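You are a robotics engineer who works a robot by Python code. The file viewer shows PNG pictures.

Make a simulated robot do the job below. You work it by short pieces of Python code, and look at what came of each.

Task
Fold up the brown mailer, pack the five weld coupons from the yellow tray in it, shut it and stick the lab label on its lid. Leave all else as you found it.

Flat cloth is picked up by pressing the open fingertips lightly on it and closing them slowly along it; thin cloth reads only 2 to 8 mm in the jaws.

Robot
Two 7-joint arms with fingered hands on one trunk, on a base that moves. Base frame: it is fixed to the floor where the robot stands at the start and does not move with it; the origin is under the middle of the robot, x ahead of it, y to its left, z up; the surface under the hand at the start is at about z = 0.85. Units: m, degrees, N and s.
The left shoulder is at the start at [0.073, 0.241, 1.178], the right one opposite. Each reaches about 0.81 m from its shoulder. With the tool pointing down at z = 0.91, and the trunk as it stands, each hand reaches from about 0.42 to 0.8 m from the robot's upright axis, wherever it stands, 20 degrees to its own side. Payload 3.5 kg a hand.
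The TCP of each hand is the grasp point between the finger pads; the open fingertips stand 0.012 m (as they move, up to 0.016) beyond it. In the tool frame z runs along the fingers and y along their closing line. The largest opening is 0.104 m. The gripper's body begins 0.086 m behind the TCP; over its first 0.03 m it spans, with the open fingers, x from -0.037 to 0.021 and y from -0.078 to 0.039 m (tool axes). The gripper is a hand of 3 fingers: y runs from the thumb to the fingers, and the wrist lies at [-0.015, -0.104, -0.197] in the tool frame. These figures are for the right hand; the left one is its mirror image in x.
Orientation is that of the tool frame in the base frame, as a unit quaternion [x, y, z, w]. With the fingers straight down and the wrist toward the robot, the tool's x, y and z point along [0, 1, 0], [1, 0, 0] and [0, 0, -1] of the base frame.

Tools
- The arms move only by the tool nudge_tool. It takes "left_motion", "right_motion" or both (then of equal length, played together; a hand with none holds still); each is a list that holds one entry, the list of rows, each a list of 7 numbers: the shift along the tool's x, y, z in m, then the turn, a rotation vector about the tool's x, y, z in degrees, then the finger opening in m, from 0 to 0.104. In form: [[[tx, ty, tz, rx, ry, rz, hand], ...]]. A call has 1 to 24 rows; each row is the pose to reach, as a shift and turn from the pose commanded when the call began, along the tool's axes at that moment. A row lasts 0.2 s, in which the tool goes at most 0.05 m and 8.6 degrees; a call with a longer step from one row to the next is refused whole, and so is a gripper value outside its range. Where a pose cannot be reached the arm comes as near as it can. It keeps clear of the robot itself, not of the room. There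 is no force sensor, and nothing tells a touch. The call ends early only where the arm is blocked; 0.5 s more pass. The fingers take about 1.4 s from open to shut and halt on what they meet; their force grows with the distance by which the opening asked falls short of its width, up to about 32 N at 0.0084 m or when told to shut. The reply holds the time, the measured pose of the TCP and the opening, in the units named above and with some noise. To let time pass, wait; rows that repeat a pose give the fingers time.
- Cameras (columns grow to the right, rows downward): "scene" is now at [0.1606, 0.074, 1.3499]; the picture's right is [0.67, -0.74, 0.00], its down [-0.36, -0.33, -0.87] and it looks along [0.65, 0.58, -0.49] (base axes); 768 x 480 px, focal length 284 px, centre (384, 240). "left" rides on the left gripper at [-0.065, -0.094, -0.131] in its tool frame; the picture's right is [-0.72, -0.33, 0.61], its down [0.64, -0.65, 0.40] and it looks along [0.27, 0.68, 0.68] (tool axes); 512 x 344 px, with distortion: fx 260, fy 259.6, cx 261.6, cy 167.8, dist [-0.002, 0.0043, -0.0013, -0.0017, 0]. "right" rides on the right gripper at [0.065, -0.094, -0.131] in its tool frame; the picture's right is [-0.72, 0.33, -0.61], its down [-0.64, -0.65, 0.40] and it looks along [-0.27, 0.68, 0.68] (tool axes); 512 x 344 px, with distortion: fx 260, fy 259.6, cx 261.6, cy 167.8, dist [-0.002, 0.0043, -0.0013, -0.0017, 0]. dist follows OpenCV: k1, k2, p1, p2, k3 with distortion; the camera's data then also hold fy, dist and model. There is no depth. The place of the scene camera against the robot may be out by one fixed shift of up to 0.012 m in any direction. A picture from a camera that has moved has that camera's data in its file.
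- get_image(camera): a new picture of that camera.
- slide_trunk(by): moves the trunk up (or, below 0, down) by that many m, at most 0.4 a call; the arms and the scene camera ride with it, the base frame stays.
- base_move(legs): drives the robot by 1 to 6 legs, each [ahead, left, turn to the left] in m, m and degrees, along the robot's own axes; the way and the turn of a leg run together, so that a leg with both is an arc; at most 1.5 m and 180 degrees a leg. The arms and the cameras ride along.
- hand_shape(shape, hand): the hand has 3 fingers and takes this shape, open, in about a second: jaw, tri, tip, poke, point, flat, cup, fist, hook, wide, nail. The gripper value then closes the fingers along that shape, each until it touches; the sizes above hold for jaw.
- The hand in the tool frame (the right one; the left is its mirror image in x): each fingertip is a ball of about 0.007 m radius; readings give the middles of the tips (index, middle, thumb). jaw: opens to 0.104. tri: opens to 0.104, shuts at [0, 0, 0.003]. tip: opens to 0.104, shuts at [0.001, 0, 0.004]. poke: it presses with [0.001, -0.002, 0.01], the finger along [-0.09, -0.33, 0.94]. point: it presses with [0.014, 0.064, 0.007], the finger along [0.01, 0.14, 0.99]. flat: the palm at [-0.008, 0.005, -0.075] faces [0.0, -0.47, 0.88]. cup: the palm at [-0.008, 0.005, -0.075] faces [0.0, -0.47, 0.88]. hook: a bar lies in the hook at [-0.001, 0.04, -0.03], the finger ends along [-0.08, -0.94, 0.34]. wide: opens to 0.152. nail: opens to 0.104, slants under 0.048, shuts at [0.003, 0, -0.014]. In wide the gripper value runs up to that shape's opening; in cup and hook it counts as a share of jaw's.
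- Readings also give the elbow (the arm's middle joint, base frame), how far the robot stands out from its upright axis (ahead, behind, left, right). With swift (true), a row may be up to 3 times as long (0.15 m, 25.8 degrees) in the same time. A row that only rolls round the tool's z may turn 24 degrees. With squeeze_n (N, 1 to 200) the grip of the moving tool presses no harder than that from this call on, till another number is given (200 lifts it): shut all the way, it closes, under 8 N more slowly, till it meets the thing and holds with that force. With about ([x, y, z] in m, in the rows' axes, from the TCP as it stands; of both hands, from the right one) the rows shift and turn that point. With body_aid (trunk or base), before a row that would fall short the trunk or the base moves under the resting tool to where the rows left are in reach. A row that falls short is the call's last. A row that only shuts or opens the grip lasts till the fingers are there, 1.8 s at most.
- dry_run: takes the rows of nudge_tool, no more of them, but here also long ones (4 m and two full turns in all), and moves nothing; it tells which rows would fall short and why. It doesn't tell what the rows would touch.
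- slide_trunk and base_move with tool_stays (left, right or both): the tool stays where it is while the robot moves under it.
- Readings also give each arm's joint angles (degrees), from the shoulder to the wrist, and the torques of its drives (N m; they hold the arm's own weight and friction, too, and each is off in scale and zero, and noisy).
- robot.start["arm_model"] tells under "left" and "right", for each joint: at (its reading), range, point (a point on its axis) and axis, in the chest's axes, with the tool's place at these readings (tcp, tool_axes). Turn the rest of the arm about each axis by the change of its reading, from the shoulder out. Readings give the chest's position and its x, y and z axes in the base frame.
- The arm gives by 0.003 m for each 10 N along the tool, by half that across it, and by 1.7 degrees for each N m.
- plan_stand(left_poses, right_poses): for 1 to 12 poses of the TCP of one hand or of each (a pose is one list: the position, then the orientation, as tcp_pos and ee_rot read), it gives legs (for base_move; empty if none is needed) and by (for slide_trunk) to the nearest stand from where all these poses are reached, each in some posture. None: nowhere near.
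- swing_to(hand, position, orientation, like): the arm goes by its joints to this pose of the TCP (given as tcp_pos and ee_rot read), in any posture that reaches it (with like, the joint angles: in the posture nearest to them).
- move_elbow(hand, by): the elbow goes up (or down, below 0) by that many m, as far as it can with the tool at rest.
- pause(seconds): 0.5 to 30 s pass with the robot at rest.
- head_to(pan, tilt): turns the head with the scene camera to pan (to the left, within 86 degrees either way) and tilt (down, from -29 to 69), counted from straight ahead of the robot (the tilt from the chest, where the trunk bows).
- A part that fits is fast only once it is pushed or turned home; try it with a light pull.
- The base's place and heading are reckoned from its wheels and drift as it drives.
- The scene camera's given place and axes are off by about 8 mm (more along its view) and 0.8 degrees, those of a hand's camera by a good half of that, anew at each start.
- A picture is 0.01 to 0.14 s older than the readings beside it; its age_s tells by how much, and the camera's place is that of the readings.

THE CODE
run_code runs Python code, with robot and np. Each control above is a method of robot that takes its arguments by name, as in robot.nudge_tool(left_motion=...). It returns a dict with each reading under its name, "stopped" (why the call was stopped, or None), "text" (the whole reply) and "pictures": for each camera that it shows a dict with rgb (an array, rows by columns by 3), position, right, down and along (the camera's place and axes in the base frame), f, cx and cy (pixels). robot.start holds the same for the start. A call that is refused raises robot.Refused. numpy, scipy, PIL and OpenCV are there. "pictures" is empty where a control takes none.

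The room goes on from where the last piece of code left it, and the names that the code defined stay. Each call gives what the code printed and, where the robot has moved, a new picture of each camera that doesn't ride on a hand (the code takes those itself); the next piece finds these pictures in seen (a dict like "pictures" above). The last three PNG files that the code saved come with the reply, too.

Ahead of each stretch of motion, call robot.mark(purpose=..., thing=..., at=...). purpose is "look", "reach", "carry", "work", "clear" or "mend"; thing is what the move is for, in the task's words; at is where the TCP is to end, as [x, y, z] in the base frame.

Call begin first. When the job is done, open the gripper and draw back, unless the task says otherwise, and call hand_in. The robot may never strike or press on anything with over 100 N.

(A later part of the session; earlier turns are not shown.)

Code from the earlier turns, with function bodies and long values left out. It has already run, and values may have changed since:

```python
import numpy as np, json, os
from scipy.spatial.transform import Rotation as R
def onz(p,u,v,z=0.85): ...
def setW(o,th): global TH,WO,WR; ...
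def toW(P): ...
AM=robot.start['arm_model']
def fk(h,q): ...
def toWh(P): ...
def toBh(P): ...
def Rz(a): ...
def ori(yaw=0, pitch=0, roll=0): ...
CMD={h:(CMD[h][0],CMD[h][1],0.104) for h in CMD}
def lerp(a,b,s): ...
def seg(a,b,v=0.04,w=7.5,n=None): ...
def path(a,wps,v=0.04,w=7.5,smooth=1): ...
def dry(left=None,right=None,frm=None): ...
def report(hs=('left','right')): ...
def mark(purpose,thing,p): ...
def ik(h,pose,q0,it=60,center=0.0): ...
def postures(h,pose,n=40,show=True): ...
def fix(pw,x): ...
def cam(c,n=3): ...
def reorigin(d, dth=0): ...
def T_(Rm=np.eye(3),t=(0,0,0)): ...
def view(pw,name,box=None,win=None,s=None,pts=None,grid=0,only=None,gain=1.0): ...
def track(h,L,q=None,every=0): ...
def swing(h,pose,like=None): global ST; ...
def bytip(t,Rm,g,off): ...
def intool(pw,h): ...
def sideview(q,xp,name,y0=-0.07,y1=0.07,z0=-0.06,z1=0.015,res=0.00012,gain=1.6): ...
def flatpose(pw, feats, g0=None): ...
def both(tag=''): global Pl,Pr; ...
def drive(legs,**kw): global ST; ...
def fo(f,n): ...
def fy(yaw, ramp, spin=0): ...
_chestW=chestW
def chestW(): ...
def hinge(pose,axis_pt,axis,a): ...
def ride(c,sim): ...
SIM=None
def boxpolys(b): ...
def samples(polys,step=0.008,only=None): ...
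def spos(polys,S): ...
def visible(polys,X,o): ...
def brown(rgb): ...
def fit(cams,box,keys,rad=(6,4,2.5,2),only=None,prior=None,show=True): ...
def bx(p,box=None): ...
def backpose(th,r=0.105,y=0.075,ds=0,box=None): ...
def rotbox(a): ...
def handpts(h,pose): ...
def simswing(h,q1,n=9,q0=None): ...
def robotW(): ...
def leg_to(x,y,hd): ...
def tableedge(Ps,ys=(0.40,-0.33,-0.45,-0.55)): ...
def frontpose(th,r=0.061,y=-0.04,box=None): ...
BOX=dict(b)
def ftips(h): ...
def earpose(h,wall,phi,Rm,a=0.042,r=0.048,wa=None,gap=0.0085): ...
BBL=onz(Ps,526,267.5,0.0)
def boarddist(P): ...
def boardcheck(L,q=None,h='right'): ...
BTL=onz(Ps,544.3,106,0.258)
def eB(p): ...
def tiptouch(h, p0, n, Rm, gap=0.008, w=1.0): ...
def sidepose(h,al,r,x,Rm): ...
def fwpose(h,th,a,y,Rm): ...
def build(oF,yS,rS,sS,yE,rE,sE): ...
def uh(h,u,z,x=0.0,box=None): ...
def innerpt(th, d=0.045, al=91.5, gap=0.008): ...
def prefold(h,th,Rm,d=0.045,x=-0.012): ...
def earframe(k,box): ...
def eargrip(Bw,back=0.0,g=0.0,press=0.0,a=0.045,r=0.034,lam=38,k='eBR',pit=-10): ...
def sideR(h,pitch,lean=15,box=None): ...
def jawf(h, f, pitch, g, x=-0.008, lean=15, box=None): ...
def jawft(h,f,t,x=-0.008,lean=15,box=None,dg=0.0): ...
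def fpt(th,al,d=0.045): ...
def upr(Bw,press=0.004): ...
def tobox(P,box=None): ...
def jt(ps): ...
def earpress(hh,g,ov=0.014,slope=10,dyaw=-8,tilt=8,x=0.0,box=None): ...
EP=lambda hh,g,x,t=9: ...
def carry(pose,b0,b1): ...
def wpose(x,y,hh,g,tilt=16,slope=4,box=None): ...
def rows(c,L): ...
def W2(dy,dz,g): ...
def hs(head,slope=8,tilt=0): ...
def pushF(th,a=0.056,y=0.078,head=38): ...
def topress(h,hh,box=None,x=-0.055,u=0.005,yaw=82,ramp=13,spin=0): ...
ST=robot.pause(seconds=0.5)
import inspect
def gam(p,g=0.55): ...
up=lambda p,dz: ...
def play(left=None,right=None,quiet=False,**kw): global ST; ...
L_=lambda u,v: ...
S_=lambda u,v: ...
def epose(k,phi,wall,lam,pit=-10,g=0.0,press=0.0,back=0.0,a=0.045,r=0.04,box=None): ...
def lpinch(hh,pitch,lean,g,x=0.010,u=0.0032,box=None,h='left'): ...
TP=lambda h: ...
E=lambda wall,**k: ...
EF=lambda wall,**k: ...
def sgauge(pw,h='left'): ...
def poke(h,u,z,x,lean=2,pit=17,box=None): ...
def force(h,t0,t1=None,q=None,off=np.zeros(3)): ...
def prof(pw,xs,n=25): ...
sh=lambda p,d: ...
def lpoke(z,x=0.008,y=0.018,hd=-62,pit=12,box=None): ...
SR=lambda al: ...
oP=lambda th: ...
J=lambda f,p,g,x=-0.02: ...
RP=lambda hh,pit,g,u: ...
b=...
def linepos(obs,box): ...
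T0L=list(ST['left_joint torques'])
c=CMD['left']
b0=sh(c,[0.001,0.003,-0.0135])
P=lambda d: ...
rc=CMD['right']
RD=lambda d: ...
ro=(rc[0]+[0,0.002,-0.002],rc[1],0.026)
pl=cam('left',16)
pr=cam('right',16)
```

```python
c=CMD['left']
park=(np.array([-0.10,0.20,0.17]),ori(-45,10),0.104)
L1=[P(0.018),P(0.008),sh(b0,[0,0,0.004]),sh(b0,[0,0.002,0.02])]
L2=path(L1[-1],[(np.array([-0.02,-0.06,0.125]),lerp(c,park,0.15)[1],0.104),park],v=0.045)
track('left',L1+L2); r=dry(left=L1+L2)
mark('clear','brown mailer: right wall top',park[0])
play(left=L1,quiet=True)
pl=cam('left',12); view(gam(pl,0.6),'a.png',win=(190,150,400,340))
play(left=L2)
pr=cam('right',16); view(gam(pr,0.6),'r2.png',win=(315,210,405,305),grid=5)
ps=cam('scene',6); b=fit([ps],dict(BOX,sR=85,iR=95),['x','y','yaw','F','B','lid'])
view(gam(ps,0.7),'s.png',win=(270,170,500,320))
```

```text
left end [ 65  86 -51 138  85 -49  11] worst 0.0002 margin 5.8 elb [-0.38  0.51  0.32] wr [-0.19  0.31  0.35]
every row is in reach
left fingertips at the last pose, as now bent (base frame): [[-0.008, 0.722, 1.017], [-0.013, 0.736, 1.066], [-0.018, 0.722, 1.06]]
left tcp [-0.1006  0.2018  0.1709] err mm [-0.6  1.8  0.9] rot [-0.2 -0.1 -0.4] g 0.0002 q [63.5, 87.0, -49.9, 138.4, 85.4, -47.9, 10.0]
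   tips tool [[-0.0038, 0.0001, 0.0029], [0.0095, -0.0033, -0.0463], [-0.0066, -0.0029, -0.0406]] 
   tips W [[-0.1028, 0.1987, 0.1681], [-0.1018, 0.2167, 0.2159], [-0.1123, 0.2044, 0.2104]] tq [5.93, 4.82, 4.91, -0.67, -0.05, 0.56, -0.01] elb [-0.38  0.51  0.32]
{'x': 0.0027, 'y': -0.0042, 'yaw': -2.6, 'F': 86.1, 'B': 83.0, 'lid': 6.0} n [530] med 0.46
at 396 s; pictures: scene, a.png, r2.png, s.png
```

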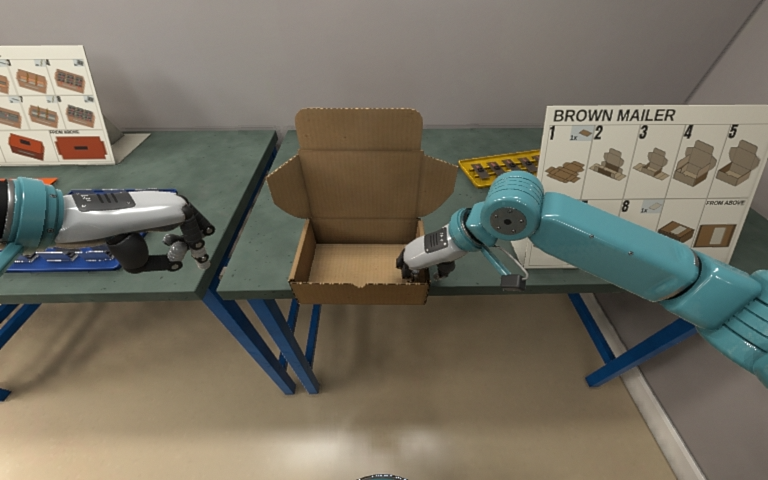

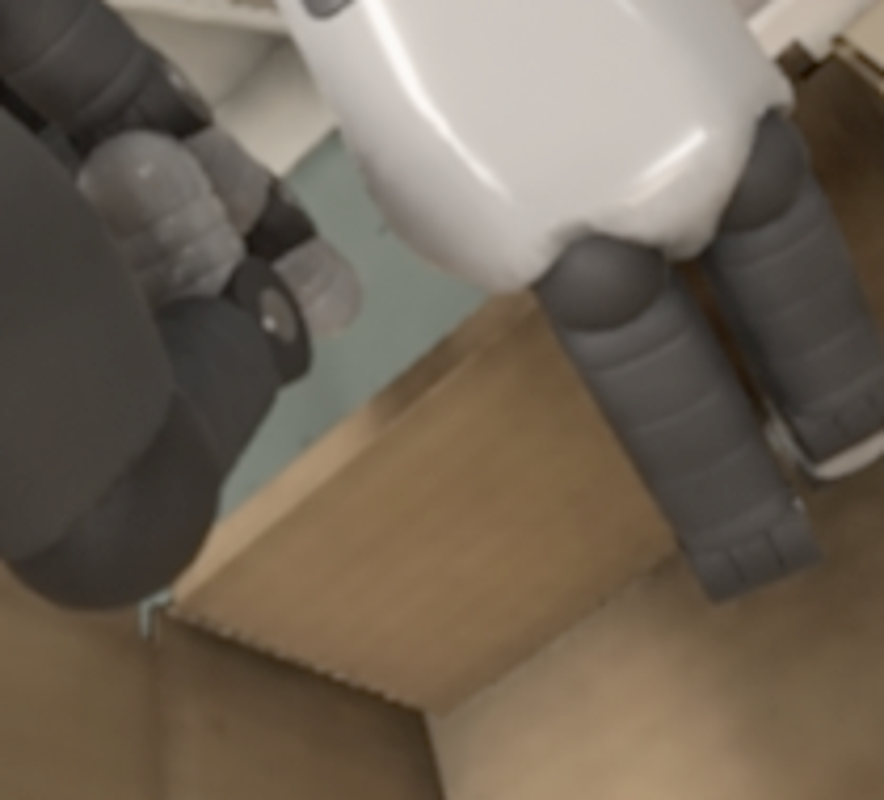

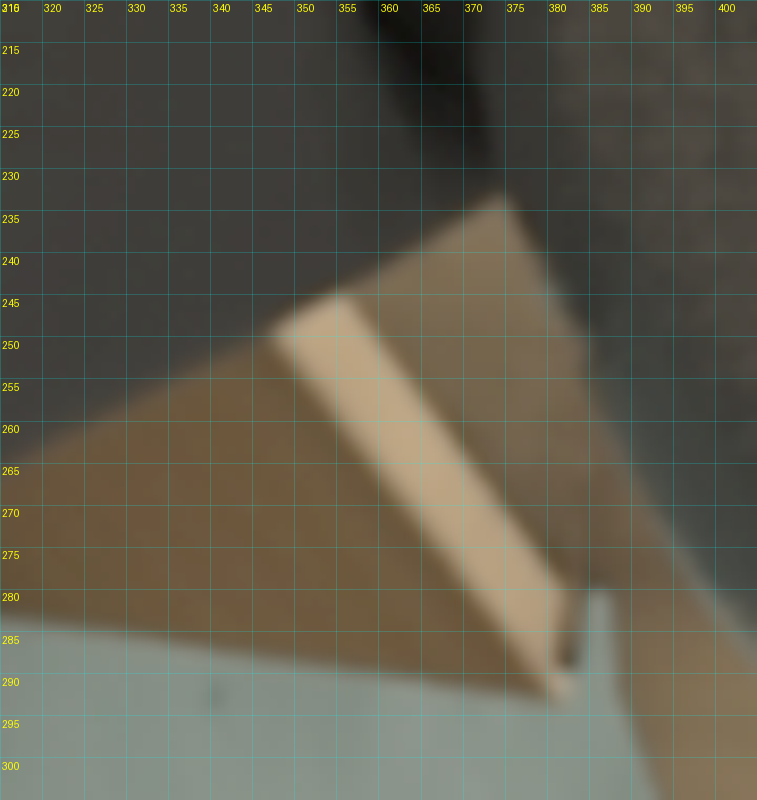

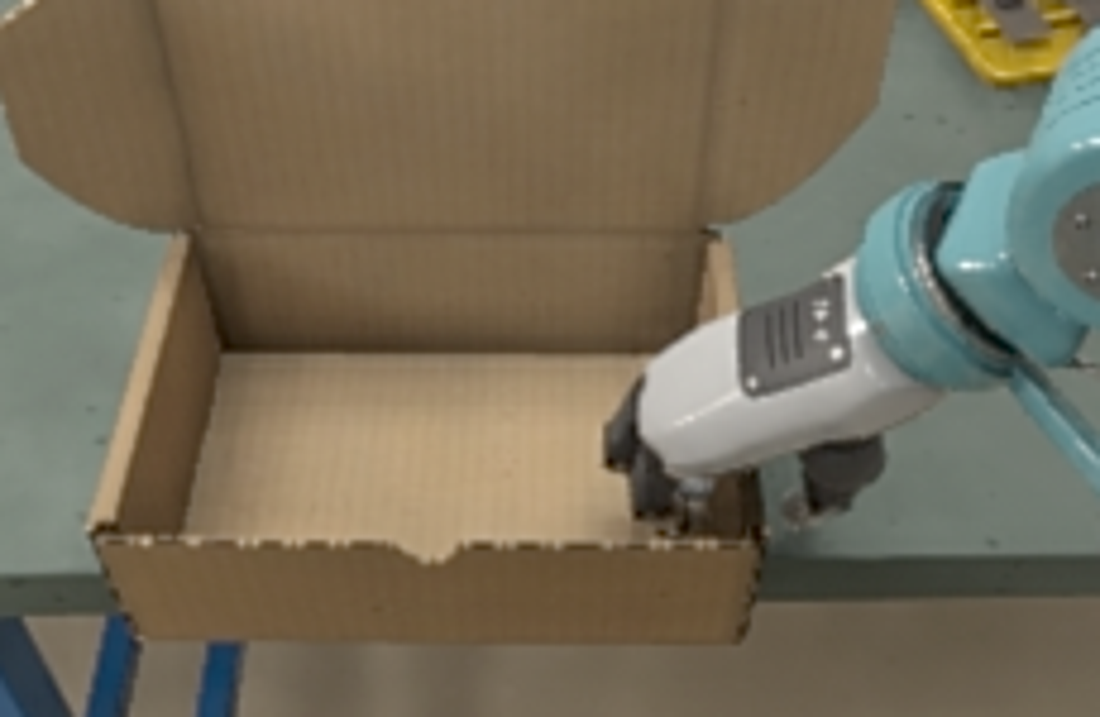

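```python
BOX.update({k:b[k] for k in('x','y','yaw','F')}); BOX.update(B=85,lid=3,sR=85,iR=95,oR=90,sL=85,iL=95)
ps=cam('scene',16)
view(gam(ps,0.8),'a.png',win=(450,140,560,200),grid=10)
view(gam(ps,0.9),'b.png',win=(520,95,768,275))
print('label W',toWh([0.88,0.02,0.92]),'start W',toWh([0,0,0]),robotW()); print(BBL,BTL)
```

```text
label W [ 0.45676191 -0.78521567  0.07      ] start W [-0.36616231 -0.47281251 -0.85      ] (np.float64(-0.5088022788597113), np.float64(-0.02413550321324267), np.float64(-1.7899999999999991))
[ 0.00414428 -0.33445954  0.        ] [ 0.16406254 -0.3311689   0.258     ]
at 396 s; pictures: a.png, b.png
```

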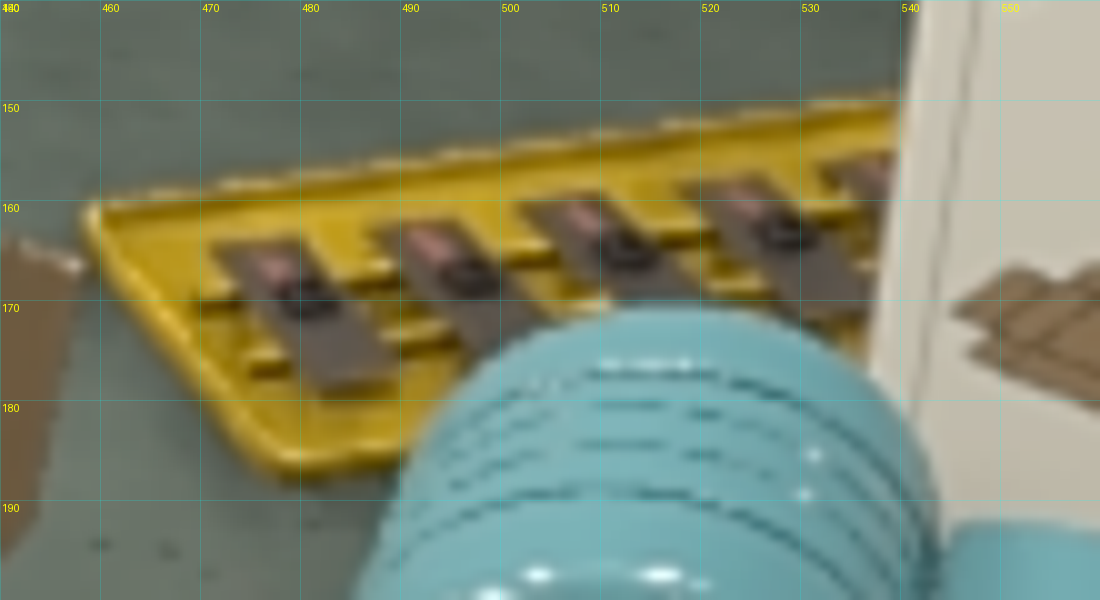

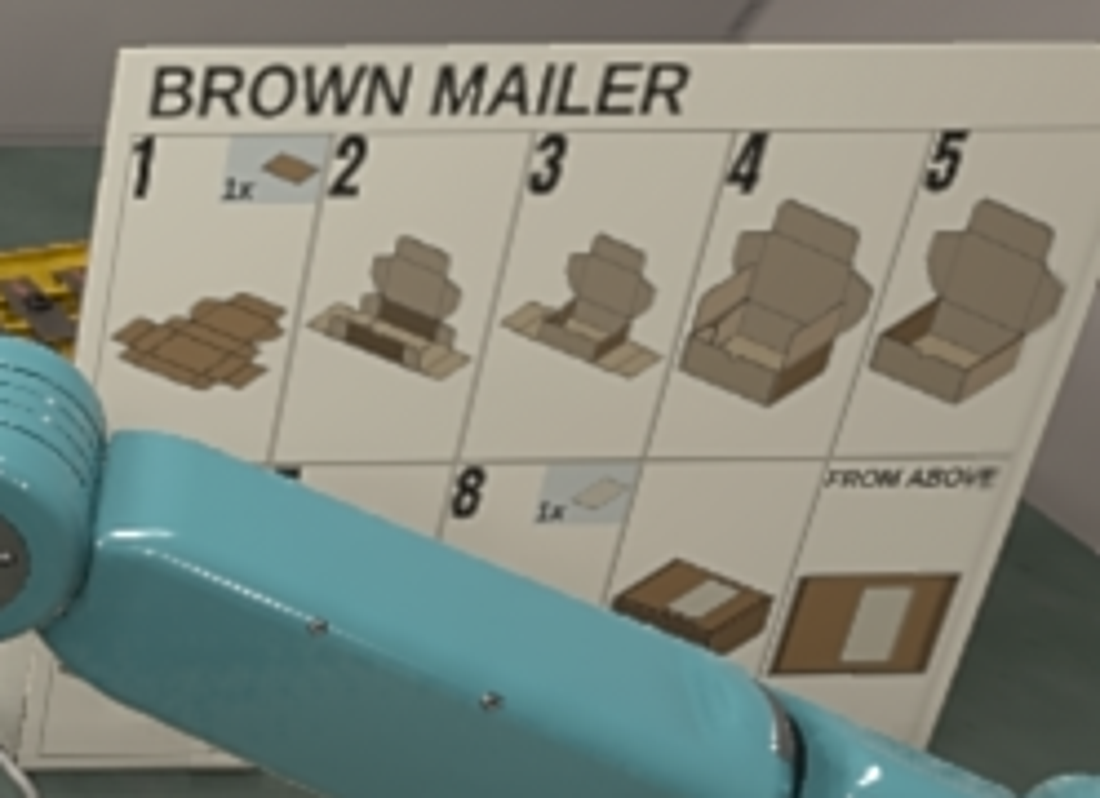

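```python
HC=0.014
C0=[(480.0,171.0),(496.0,168.3),(511.5,165.8),(527.2,164.3),(542,161.8)]
for u,v in C0: print(np.round(onz(ps,u,v,HC),3))
print('c1 corners',[np.round(onz(ps,u,v,HC),3).tolist() for u,v in[(471,164.3),(480,163.5),(490.5,177.3),(481.5,178.3)]])
print('tray',[np.round(onz(ps,u,v,0.02),3).tolist() for u,v in[(458.5,161),(477,186.3),(540,149.5)]])
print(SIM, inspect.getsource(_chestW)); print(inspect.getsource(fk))
print(ST['chest position'],ST['trunk travel left (down, up)'],ST['stands out'])
print(robot.start['text'][:1500])
```

```text
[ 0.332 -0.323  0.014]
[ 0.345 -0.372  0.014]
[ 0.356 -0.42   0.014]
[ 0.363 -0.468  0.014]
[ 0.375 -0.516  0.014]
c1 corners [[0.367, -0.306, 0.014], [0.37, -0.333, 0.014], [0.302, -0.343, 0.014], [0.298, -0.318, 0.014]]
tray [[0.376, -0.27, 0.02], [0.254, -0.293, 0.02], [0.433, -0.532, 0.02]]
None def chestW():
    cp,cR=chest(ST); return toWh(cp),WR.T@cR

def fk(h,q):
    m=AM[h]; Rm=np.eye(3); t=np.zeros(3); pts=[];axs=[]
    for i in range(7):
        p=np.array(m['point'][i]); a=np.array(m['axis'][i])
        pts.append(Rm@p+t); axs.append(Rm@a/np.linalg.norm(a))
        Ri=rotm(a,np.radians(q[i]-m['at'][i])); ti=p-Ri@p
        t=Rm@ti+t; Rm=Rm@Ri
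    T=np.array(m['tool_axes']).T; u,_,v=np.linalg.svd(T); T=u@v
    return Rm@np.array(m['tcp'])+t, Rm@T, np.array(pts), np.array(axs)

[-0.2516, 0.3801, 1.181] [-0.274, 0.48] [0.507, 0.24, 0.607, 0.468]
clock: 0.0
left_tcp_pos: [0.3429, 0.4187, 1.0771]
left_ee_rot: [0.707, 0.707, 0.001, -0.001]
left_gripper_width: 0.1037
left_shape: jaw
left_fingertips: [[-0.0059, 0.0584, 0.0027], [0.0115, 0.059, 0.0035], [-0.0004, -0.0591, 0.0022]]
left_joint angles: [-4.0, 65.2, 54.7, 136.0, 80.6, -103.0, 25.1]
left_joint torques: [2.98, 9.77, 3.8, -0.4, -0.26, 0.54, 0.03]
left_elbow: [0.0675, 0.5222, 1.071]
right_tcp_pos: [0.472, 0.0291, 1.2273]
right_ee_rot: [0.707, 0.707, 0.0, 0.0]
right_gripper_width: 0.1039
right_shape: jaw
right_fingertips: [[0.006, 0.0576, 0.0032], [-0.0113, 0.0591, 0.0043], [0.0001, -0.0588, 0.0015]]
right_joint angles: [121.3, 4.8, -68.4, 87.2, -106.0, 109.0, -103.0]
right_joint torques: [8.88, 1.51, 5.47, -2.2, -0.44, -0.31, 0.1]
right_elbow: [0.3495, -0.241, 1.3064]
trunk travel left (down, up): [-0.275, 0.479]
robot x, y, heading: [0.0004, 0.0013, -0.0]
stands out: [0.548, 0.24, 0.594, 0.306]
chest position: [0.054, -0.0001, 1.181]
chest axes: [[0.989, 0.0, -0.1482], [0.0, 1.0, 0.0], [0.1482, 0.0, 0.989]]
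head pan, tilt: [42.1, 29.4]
at 396 s; pictures: none, as the robot has not moved
```

```python
def chestW():
    cp,cR=_chestW()
    if SIM is None: return cp,cR
    o=toW([*ST['robot x, y, heading'][:2],0]); o[2]=0; M=Rz(SIM[2])
    return M@(cp-o)+o+[SIM[0],SIM[1],SIM[3] if len(SIM)>3 else 0],M@cR
def rectdist(P,O,U,V):
    P=np.atleast_2d(P)-O; a=np.clip(P@U/(U@U),0,1); c=np.clip(P@V/(V@V),0,1)
    return np.linalg.norm(P-a[:,None]*U-c[:,None]*V,axis=1)
BU=BTL-BBL; BU[1]=0; BV=np.array([0,-0.41,0])
def armclear(h,pose,pts,box=None):
    s=1 if h=='right' else -1; ln=lambda a,b,n=10:a+(b-a)*np.linspace(0,1,n)[:,None]
    camp=pose[0]+pose[1]@[0.065*s,-0.094,-0.131]; palm=pose[0]+pose[1]@[0,0.0,-0.085]
    parts=[(ln(pts[1],pts[3]),0.06),(ln(pts[3],pts[5]),0.048),(ln(pts[5],palm,6),0.04),(camp[None],0.028),(ln(palm,pose[0],4),0.03)]
    bd=min(rectdist(P,BBL,BU,BV).min()-r for P,r in parts)
    ld=9
    if box is not None:
        O=bx([0.079,-0.17,0.075],box); ld=min(rectdist(P,O,Rz(box['yaw'])@[0,0.34,0],np.array([0.008,0,0.215])).min()-r for P,r in parts)
    return bd,ld
def best(h,pose,box=None,n=24):
    out=[]
    for q,el in postures(h,pose,n=n,show=False):
        q,e,pts=ik(h,pose,q); rg=np.array(AM[h]['range']); mg=np.min(np.minimum(q-rg[:,0],rg[:,1]-q))
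        if mg>4: out.append((min(armclear(h,pose,pts,box)),np.round(q).astype(int),np.round(el,2),round(mg)))
    return sorted(out,key=lambda o:-o[0])
CP=[np.array(p) for p in([0.332,-0.323,0.014],[0.345,-0.372,0.014],[0.356,-0.42,0.014],[0.365,-0.468,0.014],[0.376,-0.516,0.014])]
BT=dict(BOX,x=0.062,y=0.0,yaw=0)
x0,y0,h0=robotW()
for h,(sx,sy,sh_,dz),hd in [('right',(-0.36,-0.10,-2,0.0),101),('right',(-0.36,-0.10,-2,0.12),101),('right',(-0.36,-0.02,-25,0.05),60),('left',(-0.36,-0.40,0,0.0),-79),('left',(-0.36,-0.40,0,0.1),-79)]:
    SIM=(sx-x0,sy-y0,sh_-h0,dz); print(h,sx,sy,sh_,dz,hd)
    for p in(CP[0],CP[4]):
        o=best(h,(p,ori(hd,0),0),BT); print('   ',[(round(a,3),q.tolist(),el.tolist()) for a,q,el,m in o[:3]])
SIM=None
```

```text
right -0.36 -0.1 -2 0.0 101
    []
    []
right -0.36 -0.1 -2 0.12 101
    []
    []
right -0.36 -0.02 -25 0.05 60
    []
    []
left -0.36 -0.4 0 0.0 -79
    []
    []
left -0.36 -0.4 0 0.1 -79
    []
    []
at 396 s; pictures: none, as the robot has not moved
```

```python
def pl_(p): return [float(x) for x in toBh(p[0])]+[float(x) for x in R.from_matrix(WR@p[1]).as_quat()]
def plan(left=None,right=None):
    kw={}
    if left: kw['left_poses']=[pl_(p) for p in left]
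    if right: kw['right_poses']=[pl_(p) for p in right]
    r=robot.plan_stand(**kw); return {k:r[k] for k in r if k in('legs','by')},r['text'][:200]
print(plan(right=[(CP[4],ori(101,0),0)]))
print(plan(right=[(CP[4],ori(10,0),0)]))
print(plan(left=[(CP[4],ori(-79,0),0)]))
print(plan(right=[(np.array([0.6,-0.26,-0.1]),ori(0,0),0)]))
print(plan(right=[(np.array([0.6,-0.26,-0.4]),ori(0,0),0)]))
for h in('right',):
    p,Rm,pts,ax=fk(h,np.array(ST[h+'_joint angles'])); print(np.round(pts,3),np.linalg.norm(pts[3]-pts[1]),np.linalg.norm(pts[5]-pts[3]),np.linalg.norm(p-pts[5]))
print([k for k in robot.start.keys()]); print({k:(v if k not in('left','right') else list(v.keys())) for k,v in robot.start['arm_model'].items()})
pl=cam('left',4); view(gam(pl,0.8),'l.png'); pr=cam('right',4); view(gam(pr,0.8),'r.png')
print(np.round(onz(ps,384,476,-0.85+0.25),3),np.round(ps['position'],3))
```

```text
({'legs': [[0.375, -0.3, 0.0], [0.0, 0.0, 15.0]], 'by': 0.0}, 'legs: [[0.375, -0.3, 0.0], [0.0, 0.0, 15.0]]\nby: 0.0')
({'legs': [[0.3, -0.225, 0.0]], 'by': 0.0}, 'legs: [[0.3, -0.225, 0.0]]\nby: 0.0')
({'legs': [[0.375, -0.375, 0.0], [0.0, 0.0, -15.0]], 'by': 0.0}, 'legs: [[0.375, -0.375, 0.0], [0.0, 0.0, -15.0]]\nby: 0.0')
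({'legs': [[0.375, -0.3, 0.0], [0.0, 0.0, 60.0]], 'by': 0.0}, 'legs: [[0.375, -0.3, 0.0], [0.0, 0.0, 60.0]]\nby: 0.0')
({'legs': None, 'by': None}, 'legs: None\nby: None')
[[ 0.02  -0.174  0.   ]
 [ 0.02  -0.24   0.   ]
 [ 0.087 -0.294 -0.03 ]
 [ 0.261 -0.398 -0.096]
 [ 0.323 -0.329 -0.083]
 [ 0.401 -0.162 -0.04 ]
 [ 0.42  -0.135 -0.083]] 0.3029863191898279 0.279882749390375 0.22369787198313515
['stopped', 'text', 'clock', 'left_tcp_pos', 'left_ee_rot', 'left_gripper_width', 'left_shape', 'left_fingertips', 'left_joint angles', 'left_joint torques', 'left_elbow', 'right_tcp_pos', 'right_ee_rot', 'right_gripper_width', 'right_shape', 'right_fingertips', 'right_joint angles', 'right_joint torques', 'right_elbow', 'trunk travel left (down, up)', 'robot x, y, heading', 'stands out', 'chest position', 'chest axes', 'head pan, tilt', 'pictures', 'arm_model']
{'left': ['at', 'range', 'point', 'axis', 'slides', 'tcp', 'tool_axes'], 'right': ['at', 'range', 'point', 'axis', 'slides', 'tcp', 'tool_axes']}
[-0.28  -0.037 -0.6  ] [-0.34  -0.031  0.462]
at 396 s; pictures: scene, l.png, r.png
```

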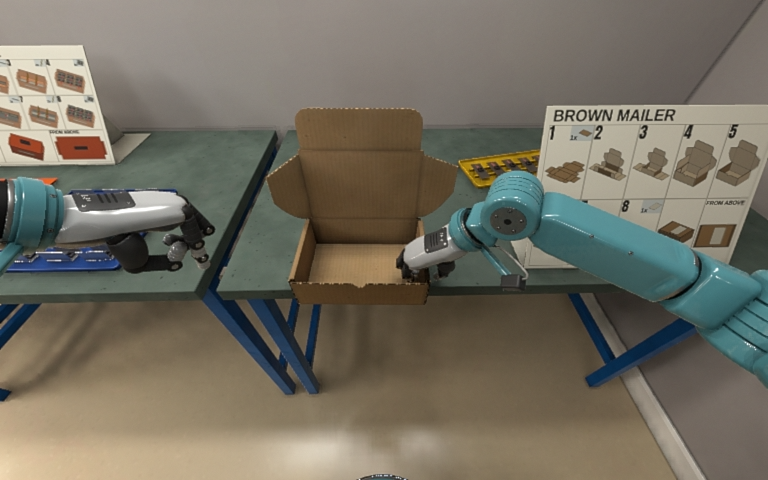

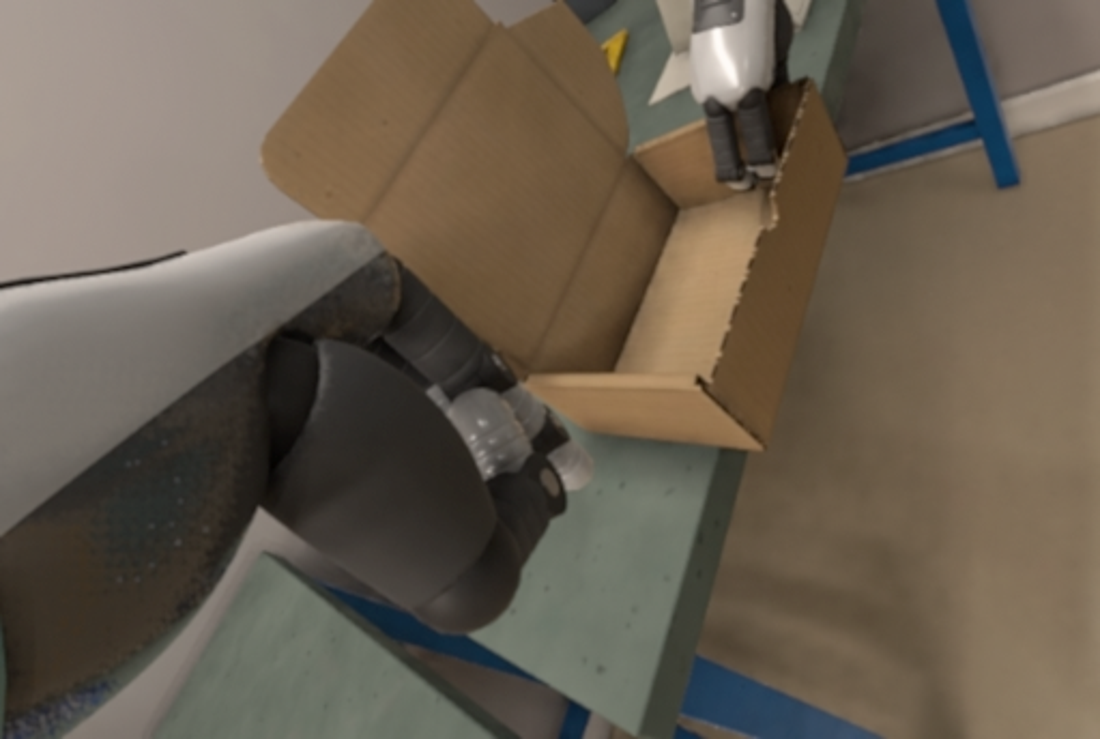

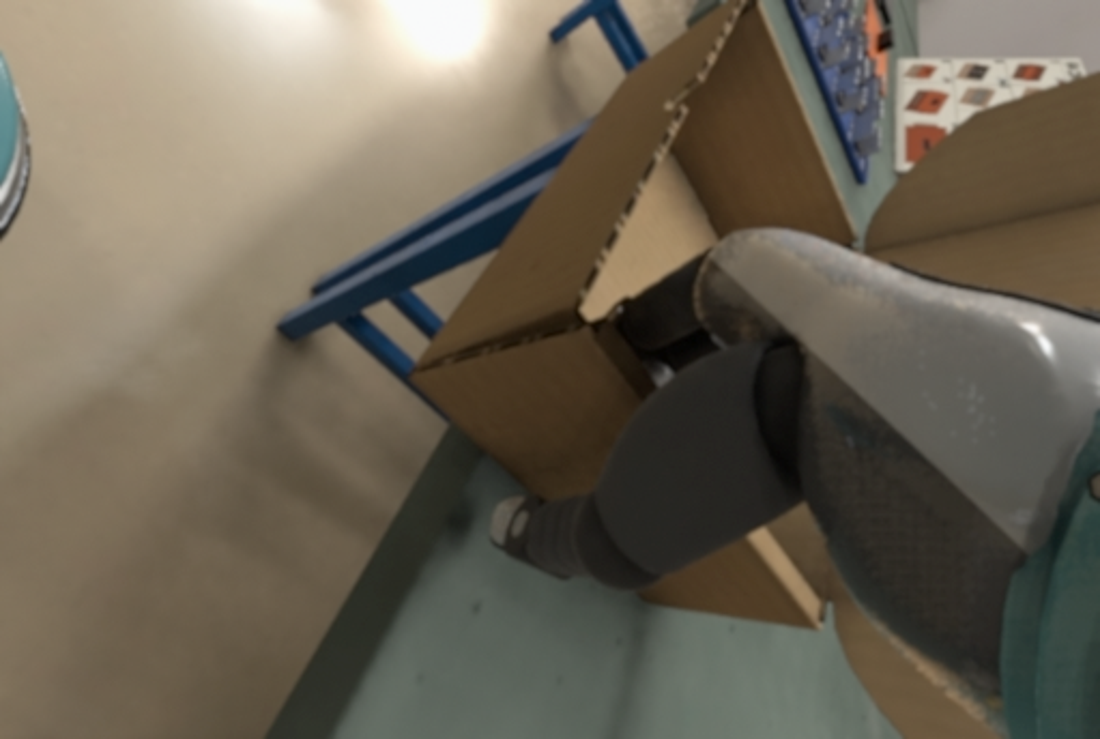

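```python
def shoulderW(h,sx,sy,hd,dz):
    s=-1 if h=='right' else 1
    return np.array([sx,sy,0])+Rz(hd)@[0.073,0.241*s,0]+[0,0,0.328+dz]
def swivel(h,pose,S,n=36):
    s=1 if h=='right' else -1
    Wp=pose[0]+pose[1]@[-0.015*s,-0.104,-0.197]; d=Wp-S; L=np.linalg.norm(d)
    if L>0.572 or L<0.25: return None
    a=(0.303**2-0.28**2+L*L)/(2*L); r=np.sqrt(0.303**2-a*a); e=d/L; u1=np.array([0,0,1.])-e*e[2]; u1/=np.linalg.norm(u1); u2=np.cross(e,u1)*s
    out=[]
    for ph in np.arange(0,181,15):
        E=S+a*e+r*(np.cos(np.radians(ph))*u1+np.sin(np.radians(ph))*u2)
        pts=np.array([S,S,S,E,E,Wp,Wp]); out.append((ph,armclear(h,pose,pts)[0]))
    return L,out
for h,hd in(('right',10),('right',101),('right',-79),('left',-79),('left',10)):
    res=[]
    for sy in np.arange(-0.7,0.01,0.05):
        for sh_ in range(-60,61,15):
            for dz in(0,0.1,0.2,0.3):
                S=shoulderW(h,-0.31,sy,sh_,dz); sc=[]
                for p in(CP[0],CP[2],CP[4]):
                    o=swivel(h,(p,ori(hd,0),0),S)
                    if o is None: break
                    sc.append((max(c for ph,c in o[1] if ph>=45),o[0]))
                else: res.append((round(min(s[0] for s in sc),3),round(sy,2),sh_,dz,round(max(s[1] for s in sc),3)))
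    res.sort(reverse=True); print(h,hd,len(res)); print('   ',[tuple(map(float,r)) for r in res[:8]])
```

```text
right 10 146
    [(0.021, -0.45, 60.0, 0.1, 0.406), (0.021, -0.5, 60.0, 0.1, 0.419), (0.021, -0.5, 60.0, 0.0, 0.377), (0.021, -0.55, 60.0, 0.1, 0.446), (0.021, -0.55, 60.0, 0.0, 0.406), (0.02, -0.4, 60.0, 0.1, 0.414), (0.02, -0.45, 60.0, 0.2, 0.467), (0.019, -0.4, 60.0, 0.2, 0.474)]
right 101 35
    [(0.085, -0.55, 60.0, 0.1, 0.523), (0.082, -0.5, 60.0, 0.1, 0.526), (0.078, -0.6, 60.0, 0.1, 0.537), (0.076, -0.55, 60.0, 0.2, 0.571), (0.075, -0.45, 60.0, 0.1, 0.534), (0.07, -0.5, 45.0, 0.1, 0.544), (0.067, -0.45, 45.0, 0.1, 0.546), (0.064, -0.4, 60.0, 0.1, 0.546)]
right -79 86
    [(0.074, -0.3, 60.0, 0.2, 0.519), (0.074, -0.35, 60.0, 0.2, 0.515), (0.074, -0.35, 60.0, 0.1, 0.461), (0.07, -0.4, 60.0, 0.1, 0.483), (0.069, -0.3, 60.0, 0.1, 0.464), (0.067, -0.25, 60.0, 0.2, 0.527), (0.067, -0.4, 60.0, 0.2, 0.535), (0.064, -0.25, 45.0, 0.2, 0.536)]
left -79 62
    [(0.098, -0.35, -60.0, 0.1, 0.501), (0.097, -0.3, -60.0, 0.1, 0.515), (0.096, -0.4, -60.0, 0.1, 0.491), (0.093, -0.4, -60.0, 0.2, 0.543), (0.092, -0.25, -60.0, 0.0, 0.501), (0.091, -0.2, -60.0, 0.0, 0.525), (0.09, -0.25, -60.0, 0.1, 0.533), (0.09, -0.35, -60.0, 0.2, 0.552)]
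left 10 114
    [(0.031, -0.25, -60.0, 0.0, 0.483), (0.031, -0.3, -60.0, 0.0, 0.45), (0.031, -0.35, -45.0, 0.0, 0.475), (0.03, -0.25, -60.0, 0.1, 0.516), (0.028, -0.35, -60.0, 0.0, 0.422), (0.027, -0.3, -60.0, 0.1, 0.486), (0.026, -0.2, -60.0, 0.0, 0.518), (0.026, -0.35, -45.0, 0.1, 0.509)]
at 396 s; pictures: none, as the robot has not moved
```

```python
c=CMD['right']; g0=(c[0]+[0,0.0055,0],c[1],0.0)
b1=dict(BOX,x=0.066,y=0.040,yaw=0.0)
t=carry(g0,BOX,b1)
R1=[(c[0]+[0,0.003,0],c[1],0.012),g0,g0,g0]+seg(g0,t,n=5)
R2=[(t[0],t[1],0.016),(t[0]+[0,0,0.004],t[1],0.028),(t[0]+[-0.006,0,0.035],t[1],0.03),(t[0]+[-0.015,-0.002,0.075],t[1],0.03)]
r=dry(right=R1+R2)
if 'every row' in r['text']:
    mark('carry','brown mailer',t[0]); play(right=R1+R2[:1],quiet=True)
    mark('clear','brown mailer',R2[-1][0]); play(right=R2[1:])
    ps=cam('scene',6); b=fit([ps],b1,['x','y','yaw','F','B','lid','dL'],rad=(8,6,4,2.5,2))
    view(gam(ps,0.7),'s.png',box=b,win=(240,70,560,320))
```

```text
every row is in reach
right fingertips at the last pose, as now bent (base frame): [[0.198, 0.532, 0.948], [0.214, 0.538, 0.951], [0.217, 0.495, 0.953]]
right tcp [ 0.0221 -0.0744  0.1041] err mm [ 1.  -0.3  0.1] rot [ 0.1 -0.3 -0.3] g 0.0314 q [78.0, 24.3, -64.9, 92.7, 75.2, -72.7, -32.8]
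   tips tool [[0.0067, 0.0225, 0.0049], [-0.0108, 0.022, 0.0037], [0.0002, -0.0234, 0.0031]] 
   tips W [[0.018, -0.0524, 0.0955], [0.0346, -0.0532, 0.101], [0.0214, -0.0979, 0.1034]] tq [10.83, -0.26, 6.52, 1.9, 0.28, 0.49, 0.06] elb [-0.18 -0.37  0.24]
{'x': 0.0606, 'y': 0.0388, 'yaw': 3.0, 'F': 85.8, 'B': 89.0, 'lid': -2.6, 'dL': 43.4} n [491] med 0.45
at 401 s; pictures: scene, s.png
```

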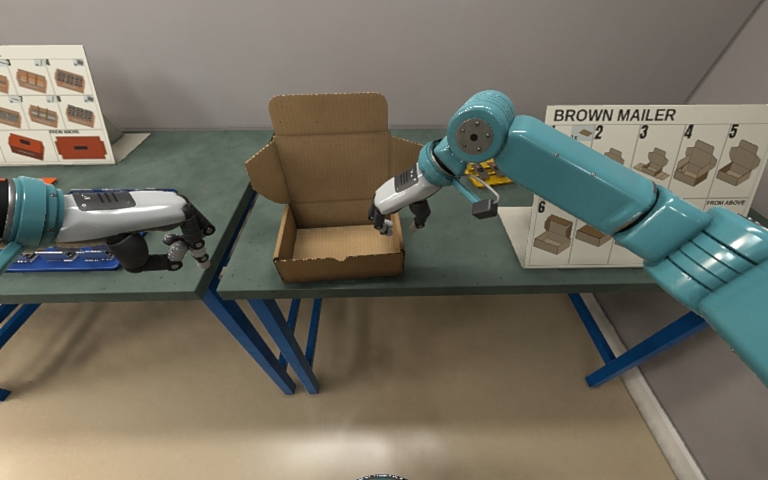

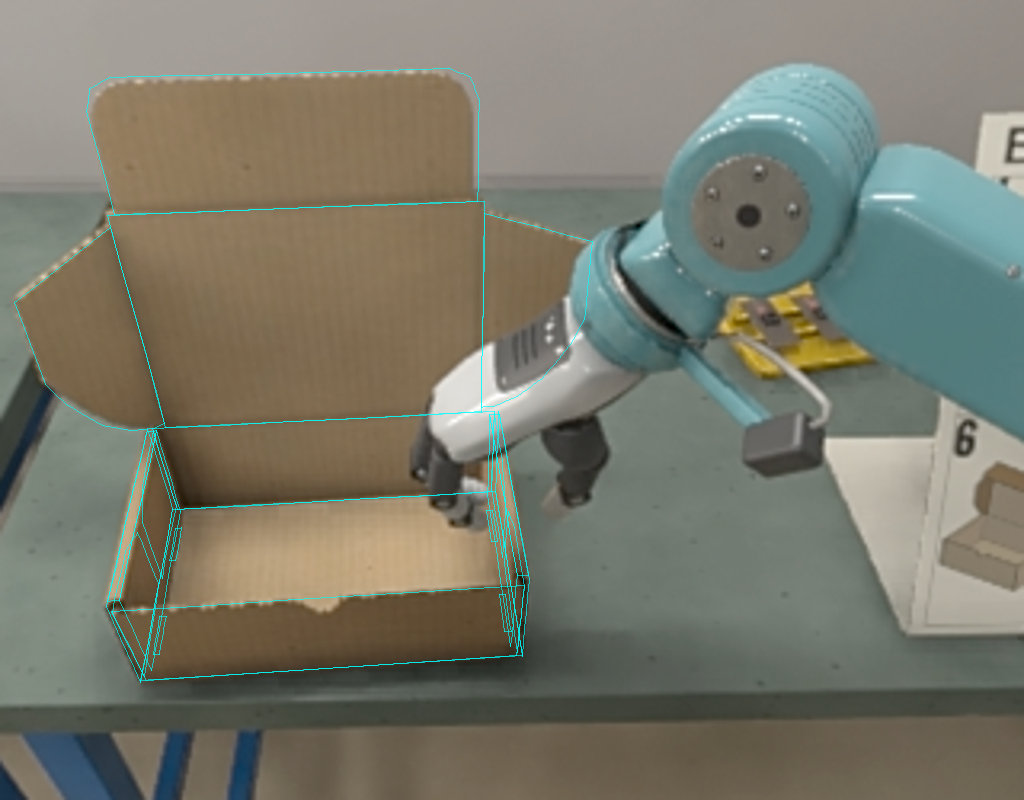

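```python
BOX.update({k:b[k] for k in('x','y','yaw','F','dL')}); BOX.update(B=86.5,lid=1.0)
print('right wall',[np.round(onz(ps,u,v,-0.85),2).tolist() for u,v in[(622,385),(690,478)]],'bench right leg',np.round(onz(ps,592,386,-0.85),2),'left leg',np.round(onz(ps,313,393,-0.85),2))
def simtrack(h,L,q,box=None,every=0):
    rg=np.array(AM[h]['range']); out=dict(err=0,mg=999,bd=9,ld=9,q4=999); rows_=[]
    for i,p in enumerate(L):
        q,e,pts=ik(h,p,q); bd,ld=armclear(h,p,pts,box); mg=np.min(np.minimum(q-rg[:,0],rg[:,1]-q))
        out.update(err=max(out['err'],e),mg=min(out['mg'],mg),bd=min(out['bd'],bd),ld=min(out['ld'],ld),q4=min(out['q4'],q[3]))
        if every and (i%every==0 or i==len(L)-1): print('   ',i,np.round(p[0],2),np.round(q).astype(int),'elb',np.round(pts[3],2),round(bd,3),round(ld,3),round(e,4))
    return q,{k:round(float(v),3) for k,v in out.items()}
def torobot(pose,st0,st1,dz=0):
    # the pose at stand st0 that becomes `pose` after riding to st1
    M=Rz(st0[2]-st1[2]); return (M@(pose[0]-[st1[0],st1[1],dz])+[st0[0],st0[1],0],M@pose[1],pose[2])
def cyc(p,yb,hd=-79):
    oc=ori(hd,0); ob=ori(BOX['yaw']-90,0); g=0.03
    pb=bx([0.005,yb,0.012]); 
    down=[(p+[0,0,0.10],oc,g),(p,oc,g)]
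    way=[(p+[0,0,0.10],oc,g),(np.array([0.27,-0.27,0.16]),oc,g),(np.array([0.07,-0.20,0.17]),ob,g),(bx([-0.005,-0.12,0.135]),ob,g),(pb+[0,0,0.10],ob,g),(pb,ob,g)]
    return down,way
x0,y0,h0=robotW()
for st,dz in[((-0.31,-0.30,-50),0.1),((-0.31,-0.25,-55),0.1),((-0.31,-0.25,-55),0.0),((-0.30,-0.25,-45),0.05),((-0.30,-0.20,-55),0.05)]:
    SIM=None; hov=(np.array([0.24,-0.22,0.34]),ori(-79,0),0.104)
    pk=torobot(hov,(x0,y0,h0),st,dz); q,o=simtrack('left',seg(CMD['left'],pk),ST['left_joint angles']); print(st,dz,'park',np.round(pk[0],2),np.round(q),o)
    SIM=(st[0]-x0,st[1]-y0,st[2]-h0,dz); c=hov
    for p,yb in((CP[0],0.06),(CP[4],-0.05)):
        down,way=cyc(p,yb); L=path(c,down); q,o=simtrack('left',L,q,BOX); print('   pick',np.round(q),o)
        L=path(L[-1],way); q,o=simtrack('left',L,q,BOX); print('   place',np.round(q),o)
        L=path(L[-1],way[::-1][1:-1]); q,o=simtrack('left',L,q,BOX); c=L[-1]
SIM=None
```

```text
right wall [[0.0, -1.07, -0.85], [-0.31, -1.13, -0.85]] bench right leg [ 0.   -0.94 -0.85] left leg [ 0.01  0.25 -0.85]
(-0.31, -0.3, -50) 0.1 park [-0.2   0.44  0.24] [ 75. 127. -57. 119. 129. -63. -36.] {'err': 0.0, 'mg': 5.496, 'bd': 0.571, 'ld': 9.0, 'q4': 119.193}
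   pick [ 54.  82. -84.  87. 124. -22. -55.] {'err': 0.0, 'mg': 23.803, 'bd': 0.099, 'ld': 0.032, 'q4': 87.118}
   place [  90.  138. -147.   79.  161.  -58. -146.] {'err': 0.052, 'mg': 0.0, 'bd': 0.057, 'ld': 0.007, 'q4': 78.889}
   pick [-66. 133.  40.  65. 164. -17. -66.] {'err': 0.189, 'mg': 0.0, 'bd': 0.053, 'ld': 0.081, 'q4': 65.105}
   place [  82.  136. -144.  105.  161.  -36. -139.] {'err': 0.127, 'mg': 0.0, 'bd': 0.053, 'ld': 0.007, 'q4': 65.417}
(-0.31, -0.25, -55) 0.1 park [-0.2   0.43  0.24] [ 75. 129. -57. 122. 127. -60. -29.] {'err': 0.0, 'mg': 5.06, 'bd': 0.571, 'ld': 9.0, 'q4': 122.431}
   pick [ 54.  84. -84.  89. 119. -19. -46.] {'err': 0.0, 'mg': 21.827, 'bd': 0.099, 'ld': 0.042, 'q4': 88.649}
   place [  88.  145. -147.   88.  159.  -52. -144.] {'err': 0.099, 'mg': 0.0, 'bd': 0.057, 'ld': 0.004, 'q4': 87.888}
   pick [-66. 132.  39.  63. 164. -16. -63.] {'err': 0.194, 'mg': 0.0, 'bd': 0.053, 'ld': 0.081, 'q4': 62.95}
   place [  81.  139. -146.  111.  163.  -30. -140.] {'err': 0.132, 'mg': 0.0, 'bd': 0.053, 'ld': 0.005, 'q4': 63.091}
(-0.31, -0.25, -55) 0.0 park [-0.2   0.43  0.34] [ 75. 121. -35. 111. 128. -81. -20.] {'err': 0.0, 'mg': 5.453, 'bd': 0.568, 'ld': 9.0, 'q4': 111.219}
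   pick [ 59.  94. -75. 100. 108. -31. -31.] {'err': 0.0, 'mg': 27.849, 'bd': 0.099, 'ld': -0.022, 'q4': 99.964}
   place [ 141.  147.  -76.  120.  100. -115.  -88.] {'err': 0.321, 'mg': 0.0, 'bd': 0.057, 'ld': -0.024, 'q4': 102.207}
   pick [ 107.   53. -132.   67.  134.  -27.  -35.] {'err': 0.0, 'mg': 0.0, 'bd': 0.053, 'ld': -0.06, 'q4': 66.882}
   place [ 148.  147.  -84.  140.   97. -115.  -72.] {'err': 0.306, 'mg': 0.0, 'bd': 0.053, 'ld': -0.06, 'q4': 69.554}
(-0.3, -0.25, -45) 0.05 park [-0.14  0.37  0.29] [ 73. 103. -36. 117. 118. -76. -13.] {'err': 0.0, 'mg': 7.155, 'bd': 0.565, 'ld': 9.0, 'q4': 117.111}
   pick [ 50.  72. -60.  91.  92. -38. -26.] {'err': 0.0, 'mg': 26.487, 'bd': 0.099, 'ld': -0.041, 'q4': 91.398}
   place [  72.  137. -133.  104.  163.  -46. -141.] {'err': 0.132, 'mg': 0.0, 'bd': 0.057, 'ld': -0.029, 'q4': 94.802}
   pick [-66. 147.  38.  55. 164. -23. -56.] {'err': 0.155, 'mg': 0.0, 'bd': 0.053, 'ld': 0.078, 'q4': 55.493}
   place [  68.  133. -128.  124.  157.  -25. -127.] {'err': 0.14, 'mg': 0.0, 'bd': 0.053, 'ld': 0.004, 'q4': 56.015}
(-0.3, -0.2, -55) 0.05 park [-0.17  0.4   0.29] [ 74. 117. -41. 121. 122. -70. -12.] {'err': 0.0, 'mg': 5.679, 'bd': 0.566, 'ld': 9.0, 'q4': 120.911}
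   pick [ 51.  83. -70.  95.  94. -28. -19.] {'err': 0.0, 'mg': 22.619, 'bd': 0.099, 'ld': -0.005, 'q4': 95.451}
   place [  73.  147. -141.  107.  164.  -43. -144.] {'err': 0.17, 'mg': 0.0, 'bd': 0.057, 'ld': -0.008, 'q4': 98.829}
   pick [-66. 141.  35.  58. 164. -20. -53.] {'err': 0.13, 'mg': 0.0, 'bd': 0.053, 'ld': 0.073, 'q4': 57.805}
   place [  70.  141. -137.  128.  163.  -21. -135.] {'err': 0.163, 'mg': 0.0, 'bd': 0.053, 'ld': -0.007, 'q4': 58.791}
at 401 s; pictures: none, as the robot has not moved
```

```python
def cycR(p,yb,hd=101):
    oc=ori(hd,0); ob=ori(BOX['yaw']+90,0); g=0.03
    pb=bx([0.005,yb,0.012])
    down=[(p+[0,0,0.10],oc,g),(p,oc,g)]
    way=[(p+[0,0,0.10],oc,g),(np.array([0.29,-0.27,0.21]),oc,g),(np.array([0.16,-0.21,0.23]),ob,g),(bx([-0.015,-0.17,0.19]),ob,g),(pb+[0,0,0.11],ob,g),(pb,ob,g)]
    return down,way
for st,dz in[((-0.31,-0.50,55),0.1),((-0.30,-0.45,50),0.1),((-0.30,-0.45,45),0.12),((-0.30,-0.42,55),0.15),((-0.30,-0.48,45),0.05)]:
    SIM=(st[0]-x0,st[1]-y0,st[2]-h0,dz); print(st,dz)
    o=best('right',(CP[4],ori(101,0),0),BOX,n=30); print('   c5 postures',[(round(a,3),q.tolist(),el.tolist()) for a,q,el,m in o[:4]])
    SIM=None; hov=(np.array([0.16,-0.21,0.36]),ori(95,0),0.04)
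    pk=torobot(hov,(x0,y0,h0),st,dz); q,o=simtrack('right',seg(CMD['right'],pk),ST['right_joint angles']); print('   park',np.round(pk[0],2),np.round(q),o)
    SIM=(st[0]-x0,st[1]-y0,st[2]-h0,dz); c=hov
    for p,yb in((CP[0],0.05),(CP[4],-0.05)):
        down,way=cycR(p,yb); L=path(c,down); q,o=simtrack('right',L,q,BOX); print('   pick',np.round(q),o)
        L=path(L[-1],way); q,o=simtrack('right',L,q,BOX); print('   place',np.round(q),o)
        L=path(L[-1],way[::-1][1:-1]); q,o=simtrack('right',L,q,BOX); c=L[-1]
SIM=None
```

```text
(-0.31, -0.5, 55) 0.1
   c5 postures [(np.float64(0.084), [92, 78, -137, 60, -7, 48, 67], [0.21, -0.68, 0.4]), (np.float64(0.052), [38, 80, -65, 61, -34, 52, 81], [0.2, -0.71, 0.37]), (np.float64(0.011), [10, 72, -20, 61, -56, 60, 90], [0.18, -0.72, 0.33]), (np.float64(0.008), [10, 72, -18, 61, 122, -60, -90], [0.18, -0.72, 0.32])]
   park [-0.01 -0.26  0.26] [ 87.  52. -48. 107.  85. -87.  11.] {'err': 0.0, 'mg': 28.131, 'bd': 0.136, 'ld': 9.0, 'q4': 97.107}
   pick [ 45.  60. -49.  68. 103. -50. -61.] {'err': 0.0, 'mg': 32.051, 'bd': -0.005, 'ld': 0.077, 'q4': 67.833}
   place [ 73.  -9. -92.  19.  90. -33. -14.] {'err': 0.07, 'mg': 10.949, 'bd': -0.005, 'ld': 0.026, 'q4': 16.536}
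   pick [  78.   80. -116.   60.  164.  -49. -108.] {'err': 0.0, 'mg': 0.0, 'bd': 0.075, 'ld': 0.191, 'q4': 60.481}
   place [  83.   11. -110.   57.   75.  -27.   21.] {'err': 0.0, 'mg': 9.495, 'bd': 0.031, 'ld': 0.016, 'q4': 56.509}
(-0.3, -0.45, 50) 0.1
   c5 postures [(np.float64(0.082), [91, 76, -135, 60, -9, 50, 66], [0.21, -0.67, 0.4]), (np.float64(0.047), [41, 79, -67, 60, -36, 55, 79], [0.19, -0.69, 0.36]), (np.float64(-0.002), [12, 70, -17, 60, -62, 65, 89], [0.17, -0.7, 0.32]), (np.float64(-0.032), [66, 22, 100, 60, 142, 107, 42], [0.18, -0.47, 0.28])]
   park [-0.04 -0.24  0.26] [ 86.  52. -47. 112.  87. -87.  12.] {'err': 0.0, 'mg': 28.025, 'bd': 0.164, 'ld': 9.0, 'q4': 97.687}
   pick [ 44.  60. -50.  72. 103. -51. -62.] {'err': 0.0, 'mg': 31.14, 'bd': -0.008, 'ld': 0.077, 'q4': 71.907}
   place [ 73. -22. -78.   2.  86. -34. -30.] {'err': 0.027, 'mg': 0.0, 'bd': -0.012, 'ld': 0.018, 'q4': 2.0}
   pick [  91.  -23. -100.    2.   77.  -94. -172.] {'err': 0.992, 'mg': 0.0, 'bd': 0.063, 'ld': -0.023, 'q4': 2.0}
   place [  95.  -23.  -75.    2.  121. -115. -172.] {'err': 0.962, 'mg': 0.0, 'bd': 0.059, 'ld': -0.026, 'q4': 2.0}
(-0.3, -0.45, 45) 0.12
   c5 postures [(np.float64(0.083), [86, 65, -135, 52, -2, 52, 63], [0.21, -0.66, 0.4]), (np.float64(0.057), [66, 69, -98, 52, -28, 54, 74], [0.19, -0.68, 0.37]), (np.float64(0.016), [40, 66, -50, 52, -56, 62, 84], [0.17, -0.7, 0.33]), (np.float64(-0.026), [65, 19, 95, 52, 147, 102, 47], [0.17, -0.5, 0.29])]
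   park [-0.02 -0.2   0.24] [ 85.  45. -50. 109.  84. -85.   9.] {'err': 0.0, 'mg': 30.105, 'bd': 0.172, 'ld': 9.0, 'q4': 96.902}
   pick [ 49.  49. -50.  63.  98. -55. -65.] {'err': 0.0, 'mg': 33.456, 'bd': -0.02, 'ld': 0.077, 'q4': 62.559}
   place [ 70. -15. -96.  19.  89. -32. -15.] {'err': 0.076, 'mg': 0.022, 'bd': -0.004, 'ld': 0.015, 'q4': 11.319}
   pick [  69.   69. -103.   52.  155.  -54. -107.] {'err': 0.0, 'mg': 8.862, 'bd': 0.061, 'ld': 0.191, 'q4': 52.376}
   place [  81.    2. -114.   55.   75.  -24.   20.] {'err': 0.0, 'mg': 14.029, 'bd': 0.04, 'ld': 0.016, 'q4': 55.323}
(-0.3, -0.42, 55) 0.15
   c5 postures [(np.float64(0.09), [57, 77, -112, 47, 4, 56, 52], [0.21, -0.61, 0.41]), (np.float64(0.082), [39, 77, -86, 47, -9, 56, 57], [0.2, -0.62, 0.4]), (np.float64(0.07), [21, 76, -57, 47, -22, 58, 63], [0.19, -0.64, 0.39]), (np.float64(0.038), [3, 68, -17, 47, 131, -64, -108], [0.17, -0.65, 0.36])]
   park [-0.08 -0.29  0.21] [ 74.  71. -44. 125.  89. -76.  12.] {'err': 0.0, 'mg': 18.891, 'bd': 0.146, 'ld': 9.0, 'q4': 100.273}
   pick [ 37.  68. -58.  69. 124. -40. -78.] {'err': 0.0, 'mg': 19.76, 'bd': 0.053, 'ld': 0.077, 'q4': 69.131}
   place [ 63.  -2. -68.  33.  57. -35.  -8.] {'err': 0.0, 'mg': 15.085, 'bd': 0.011, 'ld': 0.016, 'q4': 32.544}
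   pick [  29.   77.  -69.   47.  164.  -57. -120.] {'err': 0.003, 'mg': 0.0, 'bd': 0.076, 'ld': 0.191, 'q4': 47.063}
   place [ 48.  21. -61.  76.  38. -47.  10.] {'err': 0.0, 'mg': 0.0, 'bd': -0.027, 'ld': 0.016, 'q4': 55.796}
(-0.3, -0.48, 45) 0.05
   c5 postures [(np.float64(0.088), [-61, 128, -3, 66, 30, 51, 52], [0.22, -0.64, 0.41]), (np.float64(0.05), [103, 71, -136, 66, -22, 50, 81], [0.2, -0.72, 0.37]), (np.float64(-0.032), [38, 70, -39, 66, -65, 65, 100], [0.17, -0.74, 0.28]), (np.float64(-0.047), [26, 49, 7, 66, 79, -88, -77], [0.14, -0.7, 0.2])]
   park [ 0.   -0.17  0.31] [ 96.  36. -50.  97.  86. -92.   8.] {'err': 0.0, 'mg': 23.409, 'bd': 0.198, 'ld': 9.0, 'q4': 95.59}
   pick [ 55.  50. -49.  70.  93. -61. -54.] {'err': 0.0, 'mg': 25.847, 'bd': -0.056, 'ld': 0.077, 'q4': 70.168}
   place [ 77. -23. -86.   2.  92. -39. -26.] {'err': 0.095, 'mg': 0.0, 'bd': -0.045, 'ld': -0.02, 'q4': 2.0}
   pick [  77.   46.  147.    2.  164. -115. -100.] {'err': 1.398, 'mg': 0.0, 'bd': -0.026, 'ld': -0.032, 'q4': 2.0}
   place [ -66.  147.   78.    2.   97. -115. -172.] {'err': 1.424, 'mg': 0.0, 'bd': -0.034, 'ld': -0.038, 'q4': 2.0}
at 401 s; pictures: none, as the robot has not moved
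```

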